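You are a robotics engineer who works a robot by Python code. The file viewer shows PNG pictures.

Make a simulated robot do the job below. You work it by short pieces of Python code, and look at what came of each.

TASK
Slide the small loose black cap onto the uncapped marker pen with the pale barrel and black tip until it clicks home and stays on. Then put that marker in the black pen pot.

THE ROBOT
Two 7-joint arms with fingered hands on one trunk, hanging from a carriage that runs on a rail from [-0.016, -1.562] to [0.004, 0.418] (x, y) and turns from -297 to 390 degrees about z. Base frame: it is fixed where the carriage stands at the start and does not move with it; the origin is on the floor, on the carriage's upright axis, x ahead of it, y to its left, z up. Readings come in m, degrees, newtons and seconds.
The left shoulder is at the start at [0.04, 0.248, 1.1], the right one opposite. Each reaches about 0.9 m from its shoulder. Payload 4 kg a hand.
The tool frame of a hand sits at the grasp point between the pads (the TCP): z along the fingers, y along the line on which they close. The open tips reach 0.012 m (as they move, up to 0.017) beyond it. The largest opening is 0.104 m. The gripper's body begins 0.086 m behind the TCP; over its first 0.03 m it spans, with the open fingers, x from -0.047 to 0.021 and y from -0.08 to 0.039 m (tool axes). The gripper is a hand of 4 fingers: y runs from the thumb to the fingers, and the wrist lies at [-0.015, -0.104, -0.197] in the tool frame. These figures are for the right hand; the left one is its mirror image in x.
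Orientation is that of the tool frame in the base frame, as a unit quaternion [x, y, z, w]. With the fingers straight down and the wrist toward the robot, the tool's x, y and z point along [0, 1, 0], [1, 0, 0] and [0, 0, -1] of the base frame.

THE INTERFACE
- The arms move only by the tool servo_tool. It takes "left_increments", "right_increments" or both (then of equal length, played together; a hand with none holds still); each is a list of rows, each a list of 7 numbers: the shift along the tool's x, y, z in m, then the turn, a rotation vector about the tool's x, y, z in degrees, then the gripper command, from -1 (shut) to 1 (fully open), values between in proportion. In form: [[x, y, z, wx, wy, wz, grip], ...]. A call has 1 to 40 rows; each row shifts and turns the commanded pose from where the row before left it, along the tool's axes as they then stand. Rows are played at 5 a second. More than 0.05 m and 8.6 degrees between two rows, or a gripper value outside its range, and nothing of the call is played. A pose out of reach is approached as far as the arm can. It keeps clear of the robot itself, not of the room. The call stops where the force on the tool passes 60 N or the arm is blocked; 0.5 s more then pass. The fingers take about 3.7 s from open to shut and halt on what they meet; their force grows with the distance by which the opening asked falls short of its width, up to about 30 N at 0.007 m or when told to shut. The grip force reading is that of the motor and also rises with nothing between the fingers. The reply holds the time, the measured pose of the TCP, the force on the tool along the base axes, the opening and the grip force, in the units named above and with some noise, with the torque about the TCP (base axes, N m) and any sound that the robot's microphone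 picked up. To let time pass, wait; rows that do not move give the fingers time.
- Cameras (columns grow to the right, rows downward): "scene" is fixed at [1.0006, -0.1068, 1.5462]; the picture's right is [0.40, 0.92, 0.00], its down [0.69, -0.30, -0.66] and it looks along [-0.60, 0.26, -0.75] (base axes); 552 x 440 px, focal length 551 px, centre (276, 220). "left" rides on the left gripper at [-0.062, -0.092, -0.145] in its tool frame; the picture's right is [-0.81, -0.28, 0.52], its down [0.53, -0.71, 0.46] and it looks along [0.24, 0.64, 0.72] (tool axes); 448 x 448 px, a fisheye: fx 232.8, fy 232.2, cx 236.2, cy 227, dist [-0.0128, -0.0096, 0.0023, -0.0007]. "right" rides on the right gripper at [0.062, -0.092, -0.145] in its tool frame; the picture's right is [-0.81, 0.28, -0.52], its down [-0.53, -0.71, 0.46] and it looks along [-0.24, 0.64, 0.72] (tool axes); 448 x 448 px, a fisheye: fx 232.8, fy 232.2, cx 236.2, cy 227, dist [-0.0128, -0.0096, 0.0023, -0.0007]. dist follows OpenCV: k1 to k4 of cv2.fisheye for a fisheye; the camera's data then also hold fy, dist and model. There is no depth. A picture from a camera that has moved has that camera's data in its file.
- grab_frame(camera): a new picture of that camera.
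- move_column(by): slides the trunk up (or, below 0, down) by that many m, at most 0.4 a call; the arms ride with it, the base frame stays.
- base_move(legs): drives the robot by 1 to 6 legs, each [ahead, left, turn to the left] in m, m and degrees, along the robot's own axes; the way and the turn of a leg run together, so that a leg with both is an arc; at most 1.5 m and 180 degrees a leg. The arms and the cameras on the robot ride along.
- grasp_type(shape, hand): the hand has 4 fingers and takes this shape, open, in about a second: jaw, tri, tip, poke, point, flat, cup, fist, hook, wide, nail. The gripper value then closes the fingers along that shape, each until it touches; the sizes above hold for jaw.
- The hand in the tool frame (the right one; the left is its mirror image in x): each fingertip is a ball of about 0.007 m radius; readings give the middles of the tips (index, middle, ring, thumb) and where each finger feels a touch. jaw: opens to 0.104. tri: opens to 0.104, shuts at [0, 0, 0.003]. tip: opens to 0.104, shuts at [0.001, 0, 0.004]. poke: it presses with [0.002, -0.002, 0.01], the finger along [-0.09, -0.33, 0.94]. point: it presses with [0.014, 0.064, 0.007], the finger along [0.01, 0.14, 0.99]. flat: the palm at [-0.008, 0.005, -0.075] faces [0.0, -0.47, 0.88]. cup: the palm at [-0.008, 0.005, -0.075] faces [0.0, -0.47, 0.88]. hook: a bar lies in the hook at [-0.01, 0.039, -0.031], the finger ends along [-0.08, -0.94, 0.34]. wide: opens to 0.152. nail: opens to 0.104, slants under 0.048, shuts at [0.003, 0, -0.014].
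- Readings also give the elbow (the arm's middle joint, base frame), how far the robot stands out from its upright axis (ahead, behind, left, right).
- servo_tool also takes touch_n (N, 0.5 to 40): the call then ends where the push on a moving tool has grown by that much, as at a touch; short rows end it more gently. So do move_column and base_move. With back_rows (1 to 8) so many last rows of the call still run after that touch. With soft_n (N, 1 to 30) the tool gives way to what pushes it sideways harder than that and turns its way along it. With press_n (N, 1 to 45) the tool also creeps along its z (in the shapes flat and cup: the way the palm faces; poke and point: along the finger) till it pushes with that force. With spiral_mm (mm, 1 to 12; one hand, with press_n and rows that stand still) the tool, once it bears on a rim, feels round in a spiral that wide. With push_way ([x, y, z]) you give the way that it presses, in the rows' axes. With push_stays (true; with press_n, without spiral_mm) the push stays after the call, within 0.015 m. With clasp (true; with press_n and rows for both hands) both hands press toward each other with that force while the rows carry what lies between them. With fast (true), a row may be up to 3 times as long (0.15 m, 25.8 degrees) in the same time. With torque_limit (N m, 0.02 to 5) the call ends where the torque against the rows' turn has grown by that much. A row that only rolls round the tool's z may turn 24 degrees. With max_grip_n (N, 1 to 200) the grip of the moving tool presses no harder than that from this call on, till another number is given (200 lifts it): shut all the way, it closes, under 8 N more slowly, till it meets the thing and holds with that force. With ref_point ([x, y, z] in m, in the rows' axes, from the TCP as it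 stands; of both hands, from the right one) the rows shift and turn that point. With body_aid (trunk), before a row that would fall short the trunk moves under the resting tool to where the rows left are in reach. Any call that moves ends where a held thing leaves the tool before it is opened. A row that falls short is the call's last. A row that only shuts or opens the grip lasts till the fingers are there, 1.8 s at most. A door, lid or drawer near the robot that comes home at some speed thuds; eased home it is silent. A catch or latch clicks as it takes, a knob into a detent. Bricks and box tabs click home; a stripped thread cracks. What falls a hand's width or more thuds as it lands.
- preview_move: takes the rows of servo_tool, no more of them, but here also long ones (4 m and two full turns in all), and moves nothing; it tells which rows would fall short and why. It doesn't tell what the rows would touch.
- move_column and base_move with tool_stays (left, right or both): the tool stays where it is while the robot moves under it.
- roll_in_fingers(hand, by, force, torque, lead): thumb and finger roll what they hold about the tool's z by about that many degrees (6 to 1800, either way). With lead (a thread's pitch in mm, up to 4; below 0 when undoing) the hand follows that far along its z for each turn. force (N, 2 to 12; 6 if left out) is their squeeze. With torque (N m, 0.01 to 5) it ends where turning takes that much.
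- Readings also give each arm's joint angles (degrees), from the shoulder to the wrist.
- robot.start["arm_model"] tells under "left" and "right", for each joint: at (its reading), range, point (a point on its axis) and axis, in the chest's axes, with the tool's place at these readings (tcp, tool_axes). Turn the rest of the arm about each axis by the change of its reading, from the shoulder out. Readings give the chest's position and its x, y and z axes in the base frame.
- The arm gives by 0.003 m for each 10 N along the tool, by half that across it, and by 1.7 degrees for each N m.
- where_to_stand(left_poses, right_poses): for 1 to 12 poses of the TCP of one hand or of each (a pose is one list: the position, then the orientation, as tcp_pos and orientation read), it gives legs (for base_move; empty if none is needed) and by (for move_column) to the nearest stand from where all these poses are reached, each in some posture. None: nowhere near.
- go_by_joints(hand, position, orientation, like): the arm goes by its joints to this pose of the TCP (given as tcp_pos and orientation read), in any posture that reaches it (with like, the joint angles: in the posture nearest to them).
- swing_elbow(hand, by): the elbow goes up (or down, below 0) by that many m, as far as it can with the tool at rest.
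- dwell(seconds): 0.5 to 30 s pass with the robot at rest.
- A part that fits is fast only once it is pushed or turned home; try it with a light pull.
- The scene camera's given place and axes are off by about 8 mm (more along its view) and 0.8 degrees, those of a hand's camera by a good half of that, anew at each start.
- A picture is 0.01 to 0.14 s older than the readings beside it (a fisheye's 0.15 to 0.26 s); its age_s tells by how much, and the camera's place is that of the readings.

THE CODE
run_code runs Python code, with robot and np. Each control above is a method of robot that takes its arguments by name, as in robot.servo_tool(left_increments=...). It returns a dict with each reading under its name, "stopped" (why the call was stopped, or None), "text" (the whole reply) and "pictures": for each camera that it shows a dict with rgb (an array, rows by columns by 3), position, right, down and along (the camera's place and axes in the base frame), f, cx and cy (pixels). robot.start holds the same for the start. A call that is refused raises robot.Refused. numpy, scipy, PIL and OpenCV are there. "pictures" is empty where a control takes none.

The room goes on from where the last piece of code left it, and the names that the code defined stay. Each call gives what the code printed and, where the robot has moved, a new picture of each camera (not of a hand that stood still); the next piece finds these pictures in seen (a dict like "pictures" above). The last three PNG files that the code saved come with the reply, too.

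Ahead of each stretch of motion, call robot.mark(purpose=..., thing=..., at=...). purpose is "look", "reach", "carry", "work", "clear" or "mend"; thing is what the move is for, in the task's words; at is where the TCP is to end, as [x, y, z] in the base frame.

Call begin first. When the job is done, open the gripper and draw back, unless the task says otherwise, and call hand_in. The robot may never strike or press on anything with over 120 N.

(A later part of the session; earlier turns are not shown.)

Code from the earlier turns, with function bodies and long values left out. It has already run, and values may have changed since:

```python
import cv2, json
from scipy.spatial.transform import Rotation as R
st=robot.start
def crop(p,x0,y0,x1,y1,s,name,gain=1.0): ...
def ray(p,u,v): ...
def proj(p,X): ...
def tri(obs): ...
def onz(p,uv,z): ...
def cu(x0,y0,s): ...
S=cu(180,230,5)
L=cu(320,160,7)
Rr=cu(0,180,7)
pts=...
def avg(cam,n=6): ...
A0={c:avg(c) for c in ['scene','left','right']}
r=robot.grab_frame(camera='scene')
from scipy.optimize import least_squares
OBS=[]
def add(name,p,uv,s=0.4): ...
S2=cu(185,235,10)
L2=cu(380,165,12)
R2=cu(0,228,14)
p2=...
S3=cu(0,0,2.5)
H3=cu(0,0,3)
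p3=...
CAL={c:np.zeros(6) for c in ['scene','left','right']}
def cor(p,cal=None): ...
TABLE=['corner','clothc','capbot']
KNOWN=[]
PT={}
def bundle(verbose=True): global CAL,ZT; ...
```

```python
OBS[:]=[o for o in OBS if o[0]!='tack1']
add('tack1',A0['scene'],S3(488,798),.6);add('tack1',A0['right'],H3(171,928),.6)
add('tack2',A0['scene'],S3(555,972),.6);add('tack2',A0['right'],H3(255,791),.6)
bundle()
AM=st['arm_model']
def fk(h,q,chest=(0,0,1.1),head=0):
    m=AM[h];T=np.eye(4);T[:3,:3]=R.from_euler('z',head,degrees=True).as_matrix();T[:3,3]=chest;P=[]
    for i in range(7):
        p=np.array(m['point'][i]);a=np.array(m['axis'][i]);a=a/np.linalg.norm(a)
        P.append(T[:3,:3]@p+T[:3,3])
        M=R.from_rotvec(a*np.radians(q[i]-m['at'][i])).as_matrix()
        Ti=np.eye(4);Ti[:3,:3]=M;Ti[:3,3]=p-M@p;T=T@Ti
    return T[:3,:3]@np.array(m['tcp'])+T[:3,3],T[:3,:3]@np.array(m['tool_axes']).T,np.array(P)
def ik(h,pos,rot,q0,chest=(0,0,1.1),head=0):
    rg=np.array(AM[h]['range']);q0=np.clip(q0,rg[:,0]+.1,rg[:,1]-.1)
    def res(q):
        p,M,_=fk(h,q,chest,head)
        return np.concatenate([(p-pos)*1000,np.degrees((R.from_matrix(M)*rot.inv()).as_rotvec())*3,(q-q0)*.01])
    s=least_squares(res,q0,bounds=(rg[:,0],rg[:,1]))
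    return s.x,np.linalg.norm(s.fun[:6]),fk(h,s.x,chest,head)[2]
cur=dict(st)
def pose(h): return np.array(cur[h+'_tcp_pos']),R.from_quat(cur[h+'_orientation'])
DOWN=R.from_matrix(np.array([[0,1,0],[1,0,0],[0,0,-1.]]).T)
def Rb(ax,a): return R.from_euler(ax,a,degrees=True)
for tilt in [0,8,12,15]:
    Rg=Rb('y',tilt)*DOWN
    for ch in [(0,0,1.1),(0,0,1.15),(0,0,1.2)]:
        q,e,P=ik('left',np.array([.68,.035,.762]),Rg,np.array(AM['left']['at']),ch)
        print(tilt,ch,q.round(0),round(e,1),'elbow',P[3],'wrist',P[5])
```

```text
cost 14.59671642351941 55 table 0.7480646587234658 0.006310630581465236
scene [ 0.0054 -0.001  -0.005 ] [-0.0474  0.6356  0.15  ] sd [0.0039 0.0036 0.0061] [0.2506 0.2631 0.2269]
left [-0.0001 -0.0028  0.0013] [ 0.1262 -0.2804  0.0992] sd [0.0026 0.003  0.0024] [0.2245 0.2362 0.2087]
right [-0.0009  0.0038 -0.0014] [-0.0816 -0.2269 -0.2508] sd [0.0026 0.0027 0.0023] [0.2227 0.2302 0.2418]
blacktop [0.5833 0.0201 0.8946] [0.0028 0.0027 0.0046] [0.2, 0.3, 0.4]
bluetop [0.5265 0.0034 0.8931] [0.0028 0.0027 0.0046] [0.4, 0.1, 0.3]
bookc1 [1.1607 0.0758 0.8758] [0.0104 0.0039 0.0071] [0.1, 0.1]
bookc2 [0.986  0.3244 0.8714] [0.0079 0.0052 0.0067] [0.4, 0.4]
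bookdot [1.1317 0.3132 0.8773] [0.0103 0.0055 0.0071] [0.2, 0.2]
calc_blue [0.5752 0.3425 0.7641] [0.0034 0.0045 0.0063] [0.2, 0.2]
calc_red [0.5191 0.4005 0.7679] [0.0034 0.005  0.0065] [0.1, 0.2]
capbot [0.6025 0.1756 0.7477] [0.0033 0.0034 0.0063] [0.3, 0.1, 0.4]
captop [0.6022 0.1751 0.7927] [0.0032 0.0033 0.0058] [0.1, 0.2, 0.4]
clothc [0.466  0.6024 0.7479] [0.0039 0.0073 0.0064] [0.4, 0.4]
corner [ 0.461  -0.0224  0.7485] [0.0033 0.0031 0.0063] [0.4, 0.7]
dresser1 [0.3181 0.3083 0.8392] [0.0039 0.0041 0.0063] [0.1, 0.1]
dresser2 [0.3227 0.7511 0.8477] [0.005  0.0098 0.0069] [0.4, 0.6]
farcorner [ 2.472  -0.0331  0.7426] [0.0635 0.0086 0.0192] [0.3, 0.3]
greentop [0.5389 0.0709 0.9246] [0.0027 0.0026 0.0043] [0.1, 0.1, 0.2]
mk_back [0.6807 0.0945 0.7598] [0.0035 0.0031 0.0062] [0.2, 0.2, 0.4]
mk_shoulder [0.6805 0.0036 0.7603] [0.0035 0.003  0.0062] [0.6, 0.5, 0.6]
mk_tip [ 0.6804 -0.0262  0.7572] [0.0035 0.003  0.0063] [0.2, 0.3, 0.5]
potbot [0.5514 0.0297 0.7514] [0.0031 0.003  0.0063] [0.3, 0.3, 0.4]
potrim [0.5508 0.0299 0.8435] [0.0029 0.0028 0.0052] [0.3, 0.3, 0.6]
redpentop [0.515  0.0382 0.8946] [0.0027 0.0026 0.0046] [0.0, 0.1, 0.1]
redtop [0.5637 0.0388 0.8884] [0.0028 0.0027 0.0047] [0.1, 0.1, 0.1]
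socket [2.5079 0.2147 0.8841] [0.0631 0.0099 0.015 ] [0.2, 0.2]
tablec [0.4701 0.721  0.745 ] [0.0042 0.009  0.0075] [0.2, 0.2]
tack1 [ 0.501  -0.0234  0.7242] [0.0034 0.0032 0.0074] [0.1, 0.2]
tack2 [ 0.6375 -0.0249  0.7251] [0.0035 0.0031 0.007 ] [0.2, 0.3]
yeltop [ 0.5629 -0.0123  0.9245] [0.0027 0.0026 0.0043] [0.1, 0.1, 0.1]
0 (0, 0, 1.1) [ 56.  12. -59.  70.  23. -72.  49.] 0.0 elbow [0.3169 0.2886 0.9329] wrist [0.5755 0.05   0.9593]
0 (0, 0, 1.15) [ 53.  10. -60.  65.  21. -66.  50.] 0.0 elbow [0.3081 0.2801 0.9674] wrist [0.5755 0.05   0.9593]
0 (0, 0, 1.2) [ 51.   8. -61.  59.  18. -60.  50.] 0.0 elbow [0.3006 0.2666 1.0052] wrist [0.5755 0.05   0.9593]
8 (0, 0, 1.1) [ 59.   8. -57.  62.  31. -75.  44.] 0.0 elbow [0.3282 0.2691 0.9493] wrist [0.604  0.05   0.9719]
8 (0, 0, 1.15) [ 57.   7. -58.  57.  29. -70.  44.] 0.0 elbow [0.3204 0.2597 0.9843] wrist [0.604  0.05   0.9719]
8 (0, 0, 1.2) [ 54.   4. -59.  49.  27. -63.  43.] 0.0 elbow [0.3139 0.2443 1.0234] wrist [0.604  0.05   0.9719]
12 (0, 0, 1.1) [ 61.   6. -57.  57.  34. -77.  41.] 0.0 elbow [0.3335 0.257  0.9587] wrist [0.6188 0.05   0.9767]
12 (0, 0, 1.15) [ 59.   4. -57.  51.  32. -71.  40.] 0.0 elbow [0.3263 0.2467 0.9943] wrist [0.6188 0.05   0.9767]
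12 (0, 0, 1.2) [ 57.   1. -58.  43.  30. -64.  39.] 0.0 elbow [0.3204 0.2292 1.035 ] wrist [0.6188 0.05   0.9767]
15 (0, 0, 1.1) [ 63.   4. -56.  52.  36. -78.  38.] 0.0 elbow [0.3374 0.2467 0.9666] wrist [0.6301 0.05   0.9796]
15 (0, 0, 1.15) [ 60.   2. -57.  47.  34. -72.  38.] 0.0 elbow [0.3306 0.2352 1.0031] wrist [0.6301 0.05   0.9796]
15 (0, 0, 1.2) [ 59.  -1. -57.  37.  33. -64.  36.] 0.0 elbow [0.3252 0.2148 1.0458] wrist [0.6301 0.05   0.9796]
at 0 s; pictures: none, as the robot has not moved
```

```python
pR,rR=pose('right')
ax0=np.array([-0.015,-0.104,-0.197]);axd=np.array([0,.6018,.7986])
for uv in [(1344,560),(1310,585),(1270,1190),(1220,1170),(1180,1135),(1160,1080),(1125,1020),(1115,980),(1040,935),(990,870)]:
    o,d=ray(A0['right'],*H3(*uv));o=rR.inv().apply(o-pR);d=rR.inv().apply(d)
    t,s_=np.linalg.lstsq(np.stack([d,-axd],1),ax0-o,rcond=None)[0]
    print(uv,'radius',np.linalg.norm(o+t*d-ax0-s_*axd).round(4),'along',s_.round(3),o+t*d)
def segd(X,a,b):
    t=np.clip((X-a)@(b-a)/((b-a)@(b-a)),0,1);return np.linalg.norm(X-a-t*(b-a))
tops=['blacktop','redtop','yeltop','greentop','redpentop','bluetop']
for yy in [.03,.045,.06]:
  for tilt in [0,6,9,12,15]:
    Rg=Rb('y',tilt)*DOWN;p=np.array([.6805,yy,.761])
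    q,e,P=ik('left',p,Rg,np.array(AM['left']['at']),(0,0,1.2))
    w=P[5];hb=w+Rg.apply(axd)*.11;cam=p+Rg.apply([-.062,-.092,-.145])
    print(yy,tilt,'hand',[round(segd(PT[n],w,hb),3) for n in tops[:4]],'fore',[round(segd(PT[n],P[3],w),3) for n in tops[2:5]],'cam',[round(np.linalg.norm(PT[n]-cam),3) for n in tops[:3]])
crop(A0['scene'],222,360,314,412,12,'a.png',1.5)
crop(A0['scene'],310,290,345,330,24,'b.png',1.9)
```

```text
(1344, 560) radius 0.0347 along 0.079 [ 0.0074 -0.0353 -0.1499]
(1310, 585) radius 0.0323 along 0.084 [ 0.0049 -0.033  -0.1449]
(1270, 1190) radius 0.0304 along 0.066 [-0.0111 -0.0886 -0.1264]
(1220, 1170) radius 0.0314 along 0.072 [-0.0106 -0.0855 -0.1207]
(1180, 1135) radius 0.0308 along 0.079 [-0.0109 -0.0808 -0.1154]
(1160, 1080) radius 0.0272 along 0.086 [-0.0127 -0.0736 -0.1116]
(1125, 1020) radius 0.0235 along 0.097 [-0.0141 -0.0646 -0.1057]
(1115, 980) radius 0.0199 along 0.102 [-0.0152 -0.0584 -0.1035]
(1040, 935) radius 0.0195 along 0.118 [-0.0153 -0.0483 -0.0906]
(990, 870) radius 0.0143 along 0.137 [-0.0161 -0.033  -0.0792]
0.03 0 hand [np.float64(0.041), np.float64(0.052), np.float64(0.065), np.float64(0.056)] fore [np.float64(0.068), np.float64(0.04), np.float64(0.081)] cam [np.float64(0.054), np.float64(0.077), np.float64(0.037)]
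0.03 6 hand [np.float64(0.056), np.float64(0.07), np.float64(0.077), np.float64(0.077)] fore [np.float64(0.08), np.float64(0.054), np.float64(0.098)] cam [np.float64(0.06), np.float64(0.086), np.float64(0.047)]
0.03 9 hand [np.float64(0.063), np.float64(0.079), np.float64(0.085), np.float64(0.087)] fore [np.float64(0.087), np.float64(0.061), np.float64(0.105)] cam [np.float64(0.064), np.float64(0.091), np.float64(0.054)]
0.03 12 hand [np.float64(0.071), np.float64(0.088), np.float64(0.093), np.float64(0.098)] fore [np.float64(0.095), np.float64(0.067), np.float64(0.112)] cam [np.float64(0.07), np.float64(0.097), np.float64(0.061)]
0.03 15 hand [np.float64(0.079), np.float64(0.096), np.float64(0.101), np.float64(0.108)] fore [np.float64(0.102), np.float64(0.074), np.float64(0.118)] cam [np.float64(0.076), np.float64(0.103), np.float64(0.069)]
0.045 0 hand [np.float64(0.051), np.float64(0.056), np.float64(0.079), np.float64(0.051)] fore [np.float64(0.081), np.float64(0.041), np.float64(0.087)] cam [np.float64(0.039), np.float64(0.064), np.float64(0.032)]
0.045 6 hand [np.float64(0.064), np.float64(0.073), np.float64(0.089), np.float64(0.073)] fore [np.float64(0.091), np.float64(0.056), np.float64(0.103)] cam [np.float64(0.047), np.float64(0.074), np.float64(0.043)]
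0.045 9 hand [np.float64(0.071), np.float64(0.081), np.float64(0.095), np.float64(0.084)] fore [np.float64(0.098), np.float64(0.063), np.float64(0.11)] cam [np.float64(0.053), np.float64(0.08), np.float64(0.05)]
0.045 12 hand [np.float64(0.078), np.float64(0.09), np.float64(0.103), np.float64(0.095)] fore [np.float64(0.105), np.float64(0.07), np.float64(0.117)] cam [np.float64(0.059), np.float64(0.086), np.float64(0.058)]
0.045 15 hand [np.float64(0.085), np.float64(0.098), np.float64(0.11), np.float64(0.106)] fore [np.float64(0.112), np.float64(0.076), np.float64(0.124)] cam [np.float64(0.066), np.float64(0.093), np.float64(0.066)]
0.06 0 hand [np.float64(0.064), np.float64(0.063), np.float64(0.093), np.float64(0.05)] fore [np.float64(0.094), np.float64(0.045), np.float64(0.094)] cam [np.float64(0.025), np.float64(0.051), np.float64(0.033)]
0.06 6 hand [np.float64(0.074), np.float64(0.079), np.float64(0.101), np.float64(0.072)] fore [np.float64(0.103), np.float64(0.061), np.float64(0.11)] cam [np.float64(0.036), np.float64(0.063), np.float64(0.044)]
0.06 9 hand [np.float64(0.08), np.float64(0.087), np.float64(0.107), np.float64(0.084)] fore [np.float64(0.109), np.float64(0.068), np.float64(0.117)] cam [np.float64(0.044), np.float64(0.07), np.float64(0.051)]
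0.06 12 hand [np.float64(0.086), np.float64(0.095), np.float64(0.114), np.float64(0.095)] fore [np.float64(0.116), np.float64(0.075), np.float64(0.124)] cam [np.float64(0.051), np.float64(0.078), np.float64(0.059)]
0.06 15 hand [np.float64(0.093), np.float64(0.102), np.float64(0.12), np.float64(0.105)] fore [np.float64(0.123), np.float64(0.081), np.float64(0.13)] cam [np.float64(0.059), np.float64(0.085), np.float64(0.067)]
at 0 s; pictures: a.png, b.png
```

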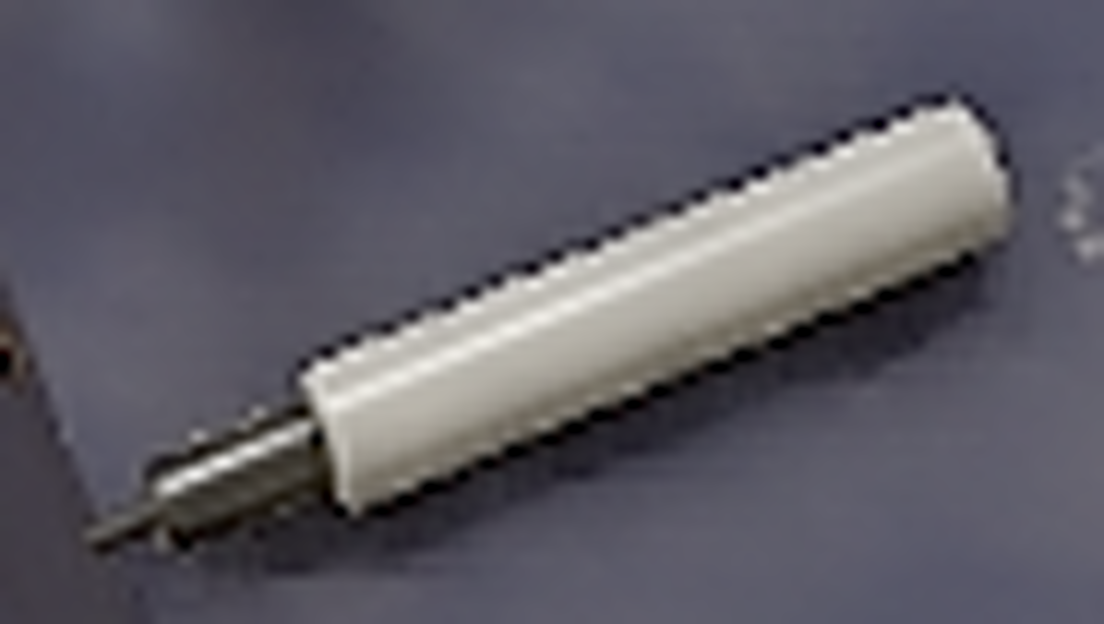

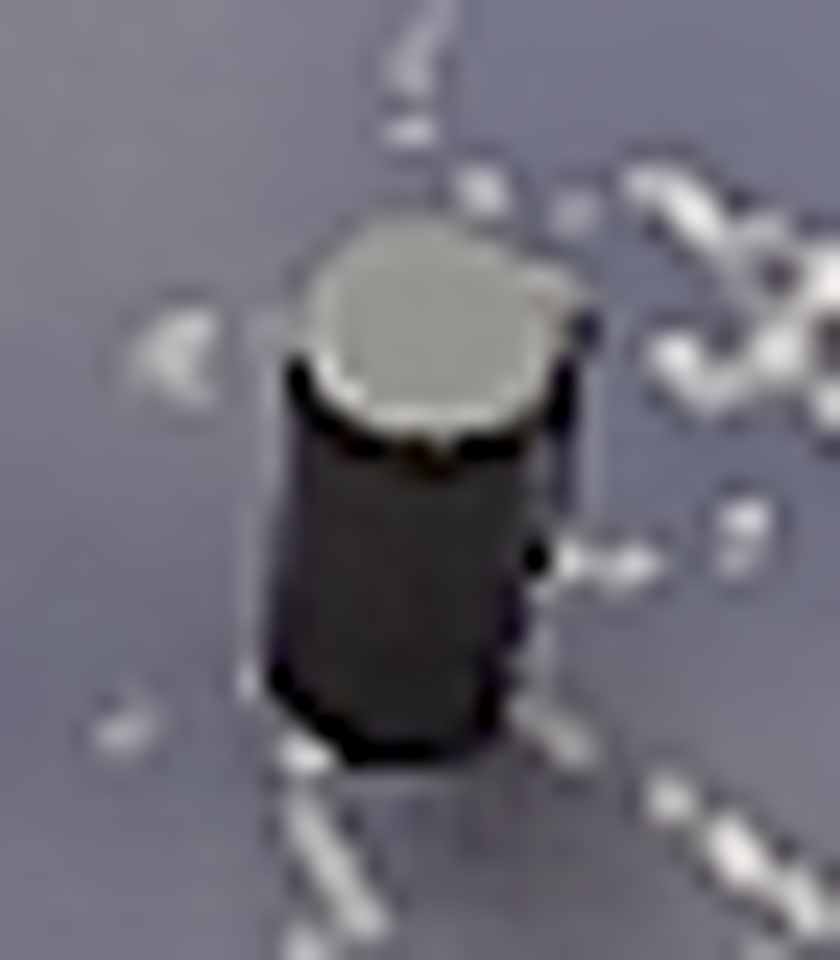

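```python
sc=cor(A0['scene'])
b1=onz(sc,S3(914,265),.842);b2=onz(sc,S3(805,125),.842);print('box',b1,b2)
for z in [.88,.9,.92]: print(z,onz(sc,S3(914,222),z))
from scipy.spatial.transform import Slerp
from scipy.interpolate import PchipInterpolator
CMD={h:[*pose(h),1.0] for h in ['left','right']}
def g_of(w): return float(np.clip(2*w/0.104-1,-1,1))
def path(h,wps,n=None,v=0.03,w=6.0,start=None):
    """smooth path through waypoints (pos,rot,grip) -> list of poses"""
    W=[start or CMD[h]]+[list(x) for x in wps]
    d=[max(np.linalg.norm(np.array(b[0])-a[0])/v,np.degrees((b[1]*a[1].inv()).magnitude())/w,abs(b[2]-a[2])/0.108,1e-3) for a,b in zip(W,W[1:])]
    s=np.concatenate([[0],np.cumsum(d)])
    n=n or max(2,int(np.ceil(s[-1]*1.25)))
    u=np.arange(1,n+1)/n;u=0.45*u+0.55*(3*u**2-2*u**3);u=np.clip(u*s[-1],0,s[-1])
    Pp=PchipInterpolator(s,np.array([x[0] for x in W]))(u);Rs=Slerp(s,R.concatenate([x[1] for x in W]))(u);G=np.interp(u,s,[x[2] for x in W])
    return [[Pp[i],Rs[i],float(G[i])] for i in range(n)]
def rows(h,ps):
    a=CMD[h];out=[]
    for b in ps:
        out.append([*map(float,a[1].inv().apply(b[0]-a[0])),*map(float,np.degrees((a[1].inv()*b[1]).as_rotvec())),float(b[2])]);a=b
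    return out
def upd(r,show=True):
    cur.update(r)
    if show: print(r['text'])
    return r
def go(left=None,right=None,show=True,**kw):
    a={}
    if left: a['left_increments']=rows('left',left)
    if right: a['right_increments']=rows('right',right)
    r=upd(robot.servo_tool(**a,**kw),show)
    for h,ps in (('left',left),('right',right)):
        if ps:
            p,q=pose(h);print(h,'off aim',p-ps[-1][0],np.degrees((q*ps[-1][1].inv()).as_rotvec()).round(2))
            CMD[h]=list(ps[-1]) if r['stopped'] is None and 'press_n' not in kw and 'soft_n' not in kw else [p,q,ps[-1][2]]
    return r
def prev(left=None,right=None):
    a={}
    if left: a['left_increments']=rows('left',left)
    if right: a['right_increments']=rows('right',right)
    print(robot.preview_move(**a)['text'])
RgL=Rb('y',7)*DOWN
prev(left=path('left',[(np.array([.68,.04,.86]),RgL,g_of(.04)),(np.array([.68,.035,.762]),RgL,g_of(.04))]))
print(robot.preview_move(right_increments=rows('right',path('right',[(np.array([.6,.175,.95]),DOWN,0),(np.array([.6,.175,.78]),DOWN,0)])))['text'])
for ch in [1.1,1.2]:
  for tilt in [0,25,45]:
    T=Rb('x',tilt);c=np.array([.62,.18,.92]);a=T.apply([0,0,1])
    RL=T*Rb('z',-15)*Rb('x',-90)*DOWN;RR=T*Rb('z',40)*DOWN
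    q,e,P=ik('left',c,RL,np.array([70,25,-40,62,31,-75,44.]),(0,0,ch));print(ch,tilt,'L',q.round(0),round(e,1),P[3],P[5])
    q,e,P=ik('right',c+a*.1,RR,np.array(AM['right']['at']),(0,0,ch));print(ch,tilt,'R',q.round(0),round(e,1),P[3],P[5])
  q,e,P=ik('right',np.array([.602,.178,.78]),DOWN,np.array(AM['right']['at']),(0,0,ch));print(ch,'cap',q.round(0),round(e,1),P[3],P[5])
```

```text
box [0.2323 0.4535 0.842 ] [0.0075 0.4673 0.842 ]
0.88 [0.2244 0.4524 0.88  ]
0.9 [0.2477 0.4359 0.9   ]
0.92 [0.271  0.4193 0.92  ]
every row is in reach
left fingertips at the last pose, as now bent (base frame): [[0.738, 0.029, 0.752], [0.739, 0.046, 0.751], [0.74, 0.063, 0.754], [0.622, 0.035, 0.767]]
every row is in reach
right fingertips at the last pose, as now bent (base frame): [[0.658, 0.181, 0.777], [0.659, 0.164, 0.776], [0.659, 0.147, 0.78], [0.541, 0.175, 0.778]]
1.1 0 L [ 32.  10.  12.  72.  90. -83.  15.] 0.0 [0.2338 0.309  0.8451] [0.5701 0.3976 0.905 ]
1.1 0 R [  92.   -7.  -70.   55. -113.   72. -159.] 0.0 [ 0.3577 -0.1784  1.12  ] [0.5496 0.1013 1.2173]
1.1 25 L [ 36.  21.  -3.  80.  80. -81.  23.] 0.0 [0.2411 0.3658 0.872 ] [0.5701 0.3836 0.9984]
1.1 25 R [  78.   12.  -64.   79. -112.   54. -152.] 0.0 [ 0.3582 -0.2913  1.0439] [ 0.5496 -0.017   1.1562]
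1.1 45 L [ 43.  30. -17.  85.  72. -83.  30.] 0.0 [0.257  0.4008 0.9106] [0.5701 0.3445 1.0633]
1.1 45 R [  63.   21.  -57.   86. -105.   37. -158.] 0.0 [ 0.3263 -0.3397  0.9737] [ 0.5496 -0.0859  1.0745]
1.1 cap [  73.  -12.  -87.   55. -142.   73. -105.] 0.0 [ 0.3381 -0.1498  1.0125] [0.4975 0.163  0.9773]
1.2 0 L [ 31.   8.  13.  56.  90. -84.  -1.] 0.0 [0.2322 0.3029 0.9426] [0.5701 0.3976 0.905 ]
1.2 0 R [  83.   -5.  -75.   59. -119.   65. -156.] 0.0 [ 0.3593 -0.1917  1.1677] [0.5496 0.1013 1.2173]
1.2 25 L [ 30.  19.  -2.  72.  80. -77.  10.] 0.0 [0.222  0.3517 0.9502] [0.5701 0.3836 0.9984]
1.2 25 R [  69.   14.  -68.   79. -116.   46. -154.] 0.0 [ 0.3453 -0.2986  1.0976] [ 0.5496 -0.017   1.1562]
1.2 45 L [ 35.  28. -18.  81.  71. -74.  21.] 0.0 [0.2309 0.3942 0.9798] [0.5701 0.3445 1.0633]
1.2 45 R [  55.   20.  -59.   82. -103.   29. -169.] 0.0 [ 0.3047 -0.3361  1.0313] [ 0.5496 -0.0859  1.0745]
1.2 cap [  65.  -17.  -92.   41. -148.   62. -105.] 0.0 [ 0.3113 -0.1215  1.0714] [0.4975 0.163  0.9773]
at 0 s; pictures: scene
```

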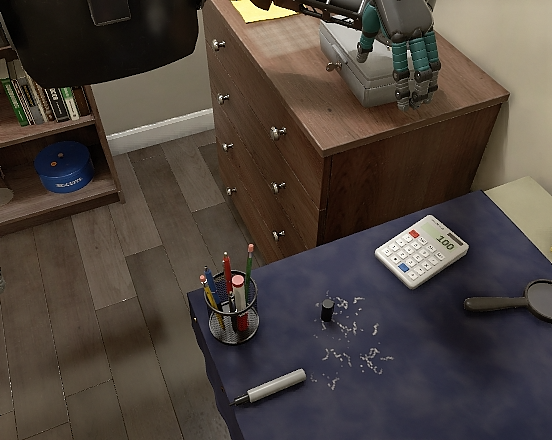

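```python
CMD['left'][1]=DOWN;CMD['right'][1]=DOWN
robot.mark(purpose='reach',thing='the uncapped marker pen',at=[0.68,0.035,0.762])
ps=path('left',[(np.array([.665,.12,.97]),RgL,g_of(.06)),(np.array([.68,.036,.825]),RgL,g_of(.042))],v=0.035)
print(len(ps))
r=go(left=ps)
A1={c:avg(c) for c in ['scene','left','right']}
crop(A1['scene'],150,150,450,440,4,'a.png',1.5)
crop(A1['left'],0,0,448,448,3,'b.png',1.7)
crop(A1['right'],0,100,200,330,6,'c.png',1.7)
```

```text
17
clock: 4.0
left_tcp_pos: [0.6815, 0.0359, 0.8241]
left_orientation: [0.706, 0.705, -0.042, -0.045]
left_wrist_force: [0.0, 0.2, 0.8]
left_torque: [-0.06, 0.01, 0.01]
left_width: 0.0405
left_grip_force: 0.0
left_shape: jaw
left_fingertips: [[-0.0058, 0.027, 0.0042], [0.0106, 0.0279, 0.0041], [0.0269, 0.0289, -0.0006], [0.0005, -0.0293, 0.0024]]
left_joint angles: [68.1, 12.2, -64.8, 66.5, 40.0, -78.3, 47.9]
left_elbow: [0.3448, 0.287, 0.9936]
right_tcp_pos: [0.5967, -0.2215, 1.15]
right_orientation: [0.706, 0.708, 0.0, 0.0]
right_wrist_force: [-0.8, 0.3, -0.5]
right_torque: [0.01, -0.04, 0.02]
right_width: 0.1039
right_grip_force: 0.1
right_shape: jaw
right_fingertips: [[0.0062, 0.0582, 0.0031], [-0.011, 0.0591, 0.0043], [-0.0286, 0.0583, 0.0], [0.0, -0.0593, 0.0018]]
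right_joint angles: [98.1, 43.1, -61.8, 91.9, -110.6, 97.6, -137.8]
right_elbow: [0.2931, -0.4505, 1.1501]
left joints allow a turn about the tool's z of: [80.0, -60.0]
trunk travel left (down, up): [-0.382, 0.381]
robot x, y, heading: [-0.0009, 0.0007, 0.1]
stands out: [0.748, 0.094, 0.371, 0.532]
chest position: [0.0002, 0.0, 1.1001]
chest axes: [[1.0, 0.0, 0.0001], [0.0, 1.0, 0.0], [-0.0001, 0.0, 1.0]]
left off aim [ 0.0015 -0.0001 -0.0009] [ 0.24  0.06 -0.1 ]
at 4 s; pictures: scene, left, a.png, b.png, c.png
```

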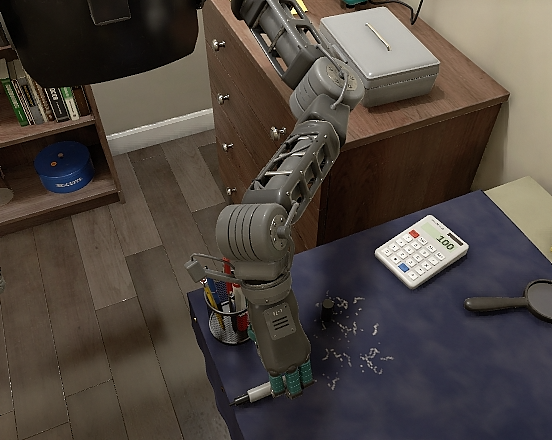

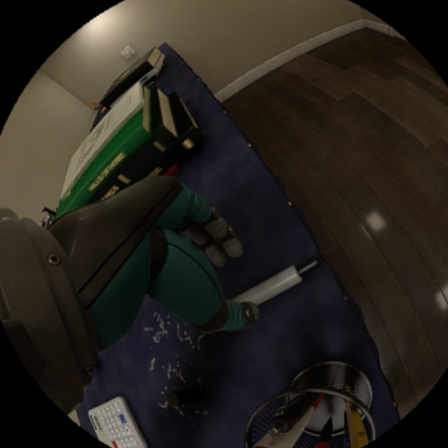

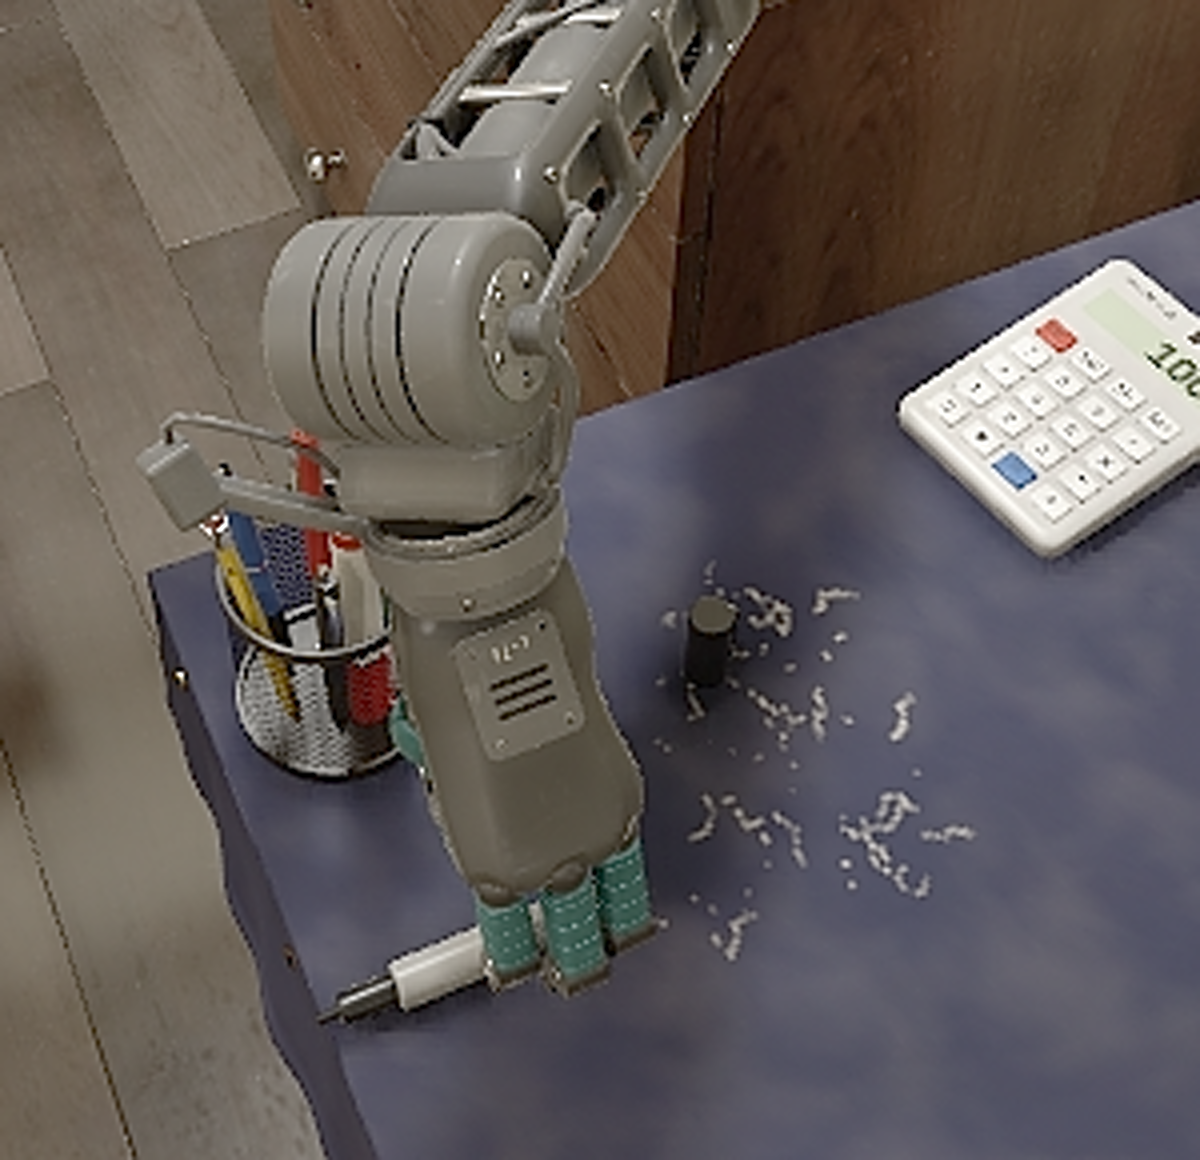

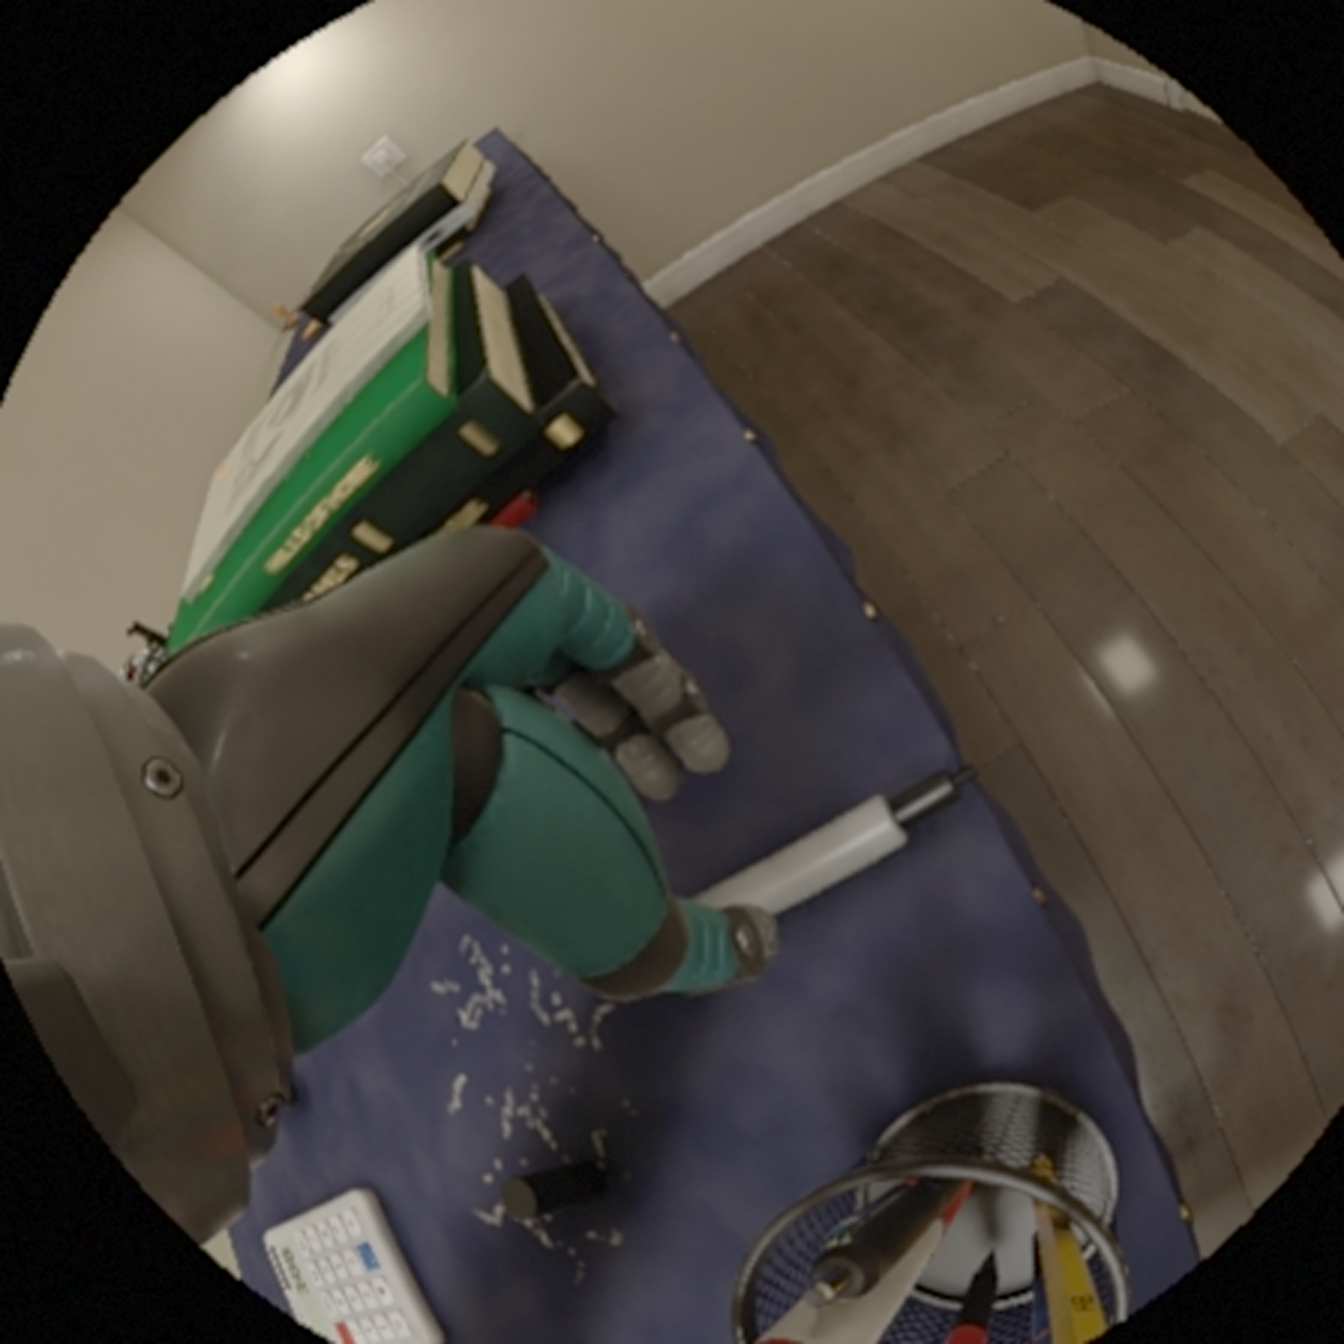

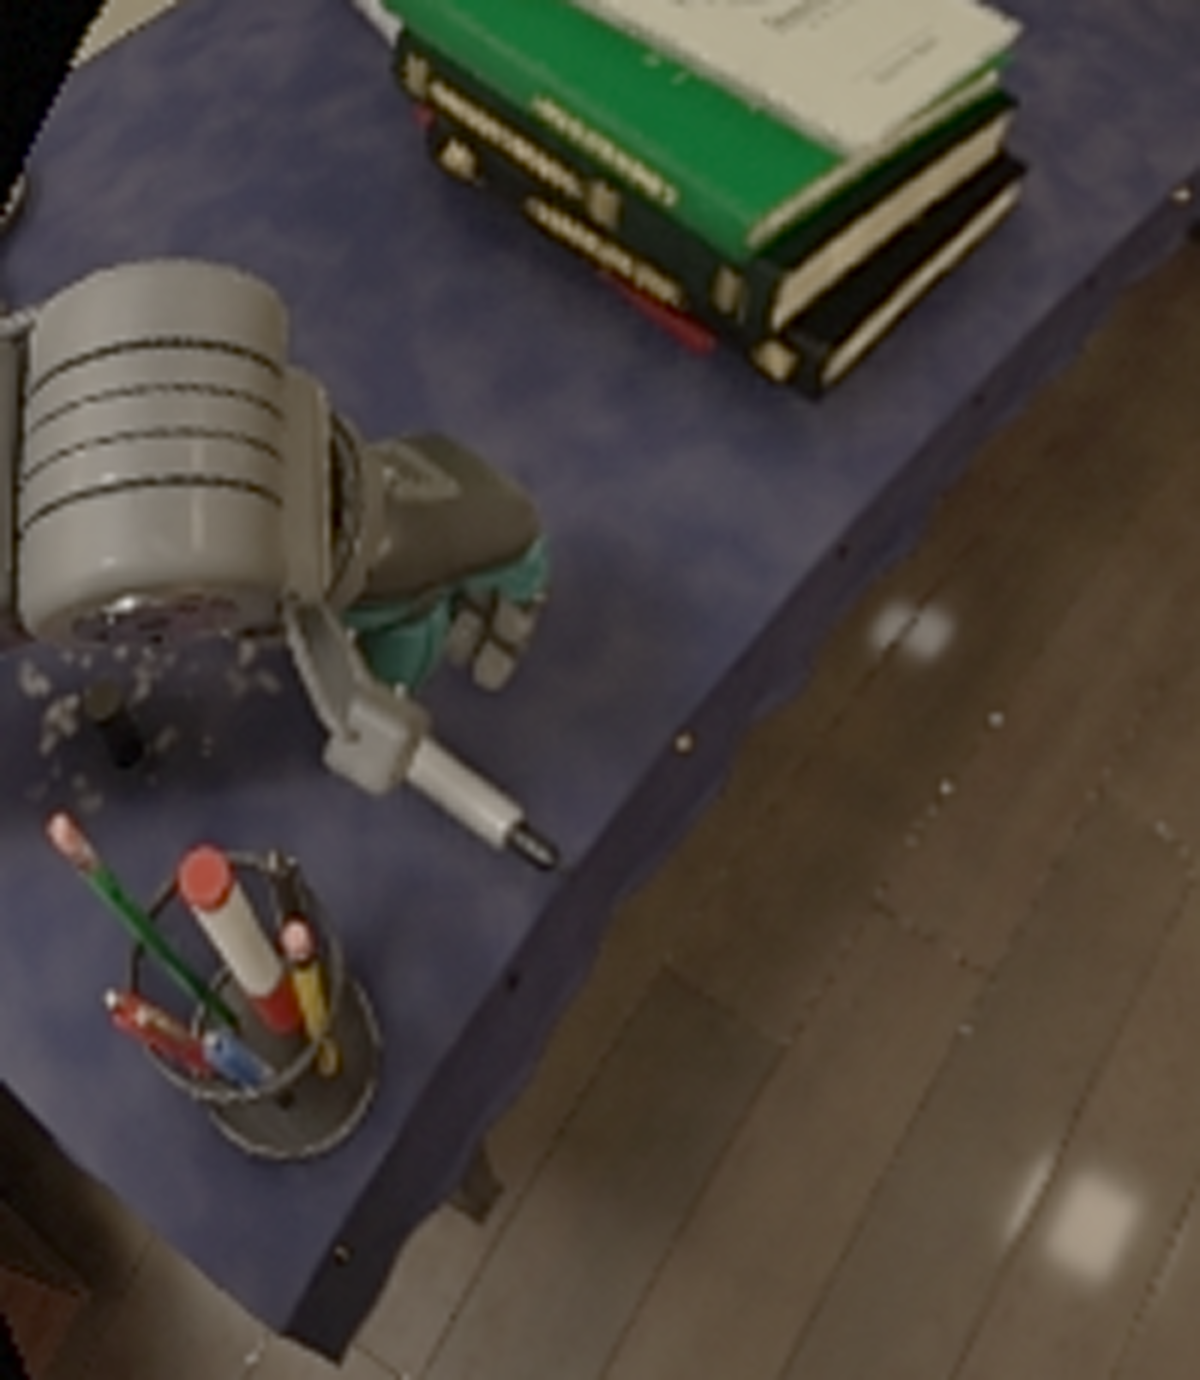

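```python
for k,uv in {'mk_tip':(974,770),'captop':(520,1198),'calc_blue':(365,1258),'tack2':(1039,894),'tack1':(1186,1213),'blacktop':(820,1295),'farcorner':(497,127),'socket':(382,157)}.items():
    add(k,A1['left'],H3(*uv),.6)
add('tack3',A1['left'],H3(869,609),.6);add('tack3',A0['right'],H3(423,573),.8)
from scipy.ndimage import map_coordinates,gaussian_filter
def gray(p): return p['rgb'].mean(2)
def patch(p,c,half=.016,st_=.0005,z=None):
    g=np.arange(-half,half+1e-9,st_);xx,yy=np.meshgrid(g,g)
    X=np.stack([c[0]+xx.ravel(),c[1]+yy.ravel(),np.full(xx.size,z or ZT)],1)
    uv=proj(cor(p),X)
    return map_coordinates(gray(p),[uv[:,1],uv[:,0]],order=3).reshape(xx.shape).astype(np.float32)
CR={'t_a':(896,749),'t_b':(857,757),'t_c':(938,823),'t_d':(872,822),'t_e':(830,887),'t_f':(930,890),'t_g':(940,920),'t_h':(830,958),'t_i':(868,895),'t_j':(966,896)}
for k,uv in CR.items(): add(k,A0['scene'],S3(*uv),.25)
def match(p,thr=.75,sr=.008,doadd=True):
    for k,uv in CR.items():
        c=onz(cor(A0['scene']),S3(*uv),ZT)
        a=gaussian_filter(patch(A0['scene'],c,.014),1.5);b=gaussian_filter(patch(p,c,.014+sr),1.0)
        m=cv2.matchTemplate(b,a,cv2.TM_CCOEFF_NORMED);j,i=np.unravel_index(m.argmax(),m.shape)
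        if m.max()<thr or min(i,j)==0 or max(i,j)==len(m)-1: continue
        di=(m[j,i-1]-m[j,i+1])/(2*(m[j,i-1]+m[j,i+1]-2*m[j,i]));dj=(m[j-1,i]-m[j+1,i])/(2*(m[j-1,i]+m[j+1,i]-2*m[j,i]))
        d=np.array([(i+di)*.0005-sr,(j+dj)*.0005-sr,0])
        print(k,round(float(m.max()),2),(d[:2]*1000).round(1),end='; ')
        if doadd: add(k,p,proj(cor(p),c+d),.3)
    print()
for p in [A0['left'],A0['right'],A1['left']]: match(p)
bundle()
crop(A1['left'],190,220,335,335,9,'a.png',1.7)
crop(A1['left'],235,350,390,448,8,'b.png',1.8)
```

```text
t_a 0.87 [ 3.1 -1.4]; t_b 0.85 [ 2.8 -1.2]; t_c 0.84 [ 3.7 -0.8]; t_d 0.77 [ 3.4 -1.3]; t_e 0.76 [ 3.6 -1.3]; t_g 0.78 [ 4.7 -0.9]; t_h 0.8 [ 3.9 -1.5]; t_i 0.76 [ 3.9 -1.2]; t_j 0.8 [4.1 0. ]; 
t_a 0.75 [2.3 1.3]; t_c 0.81 [3.2 1.6]; t_j 0.76 [4.1 2.1]; 
t_a 0.86 [-3.1  0.9]; t_c 0.92 [-1.9  1. ]; t_d 0.81 [-2.1  0.2]; t_e 0.8 [-1.5 -0.1]; t_f 0.9 [-1.2  0.9]; t_g 0.87 [-0.6  0.8]; t_i 0.9 [-1.3  0.1]; t_j 0.92 [-0.9  1.4]; 
cost 106.70018974919985 112 table 0.7509354608541325 0.002389729749449743
scene [ 0.0054  0.0017 -0.0067] [0.285  0.4598 0.6168] sd [0.0034 0.003  0.0033] [0.168  0.2233 0.1185]
left [-0.001  -0.0026  0.0015] [0.19   0.2997 0.4367] sd [0.0024 0.0023 0.0023] [0.149  0.0974 0.1461]
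right [-0.      0.0045 -0.0037] [-0.6262 -0.1746 -0.282 ] sd [0.0023 0.0025 0.0024] [0.1357 0.1505 0.2053]
blacktop [0.5796 0.018  0.8944] [0.0025 0.0023 0.0024] [0.2, 0.3, 0.4, 0.1]
bluetop [0.5224 0.0015 0.8935] [0.0024 0.0024 0.0024] [0.4, 0.2, 0.3]
bookc1 [1.1529 0.069  0.8745] [0.0066 0.003  0.0048] [0.1, 0.1]
bookc2 [0.9813 0.3178 0.87  ] [0.0053 0.0034 0.0045] [0.3, 0.4]
bookdot [1.1254 0.3052 0.8755] [0.0067 0.0037 0.0049] [0.3, 0.3]
calc_blue [0.5726 0.3395 0.7656] [0.003  0.0027 0.0027] [0.5, 0.1, 0.6]
calc_red [0.5175 0.3976 0.7691] [0.0032 0.0029 0.0033] [0.1, 0.2]
capbot [0.599  0.1724 0.7497] [0.0029 0.0026 0.0026] [0.9, 0.5, 0.8]
captop [0.5986 0.1725 0.7914] [0.0027 0.0026 0.0025] [0.5, 0.2, 0.3, 0.3]
clothc [0.4664 0.5978 0.7507] [0.0035 0.0033 0.0026] [0.4, 0.4]
corner [ 0.4561 -0.0245  0.7509] [0.0027 0.0027 0.0025] [0.2, 0.3]
dresser1 [0.3167 0.3074 0.8423] [0.0031 0.0028 0.0036] [0.5, 0.5]
dresser2 [0.3261 0.7456 0.8517] [0.0041 0.0052 0.0043] [0.6, 0.9]
farcorner [ 2.4237 -0.0468  0.742 ] [0.0302 0.0057 0.0087] [0.3, 0.3, 0.2]
greentop [0.5356 0.0693 0.9248] [0.0025 0.0024 0.0023] [0.1, 0.1, 0.2]
mk_back [0.6767 0.0914 0.7588] [0.0028 0.0025 0.0029] [0.1, 0.3, 0.4]
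mk_shoulder [0.676  0.0003 0.7594] [0.0027 0.0025 0.0029] [0.7, 0.7, 0.5]
mk_tip [ 0.676  -0.0299  0.7568] [0.0026 0.0024 0.0028] [0.1, 0.0, 0.7, 0.2]
potbot [0.5467 0.0271 0.7515] [0.0027 0.0026 0.0029] [0.3, 0.2, 0.4]
potrim [0.5466 0.0278 0.8436] [0.0026 0.0025 0.0027] [0.4, 0.4, 0.6]
redpentop [0.5112 0.0365 0.895 ] [0.0025 0.0024 0.0024] [0.1, 0.1, 0.1]
redtop [0.5599 0.0368 0.8884] [0.0025 0.0024 0.0024] [0.1, 0.1, 0.2]
socket [2.4622 0.198  0.8786] [0.0296 0.0065 0.0076] [0.5, 0.4, 0.7]
tablec [0.4713 0.7155 0.7475] [0.0039 0.0043 0.0041] [0.1, 0.1]
tack1 [ 0.4957 -0.0267  0.7264] [0.0029 0.0025 0.0041] [0.5, 0.1, 0.4]
tack2 [ 0.6328 -0.0284  0.7252] [0.0026 0.0024 0.0032] [0.1, 0.5, 0.1]
tack3 [ 1.0839 -0.0319  0.2351] [0.022  0.0037 0.0351] [0.8, 33.0]
yeltop [ 0.5591 -0.0142  0.9247] [0.0024 0.0023 0.0024] [0.1, 0.2, 0.2]
at 4 s; pictures: a.png, b.png
```

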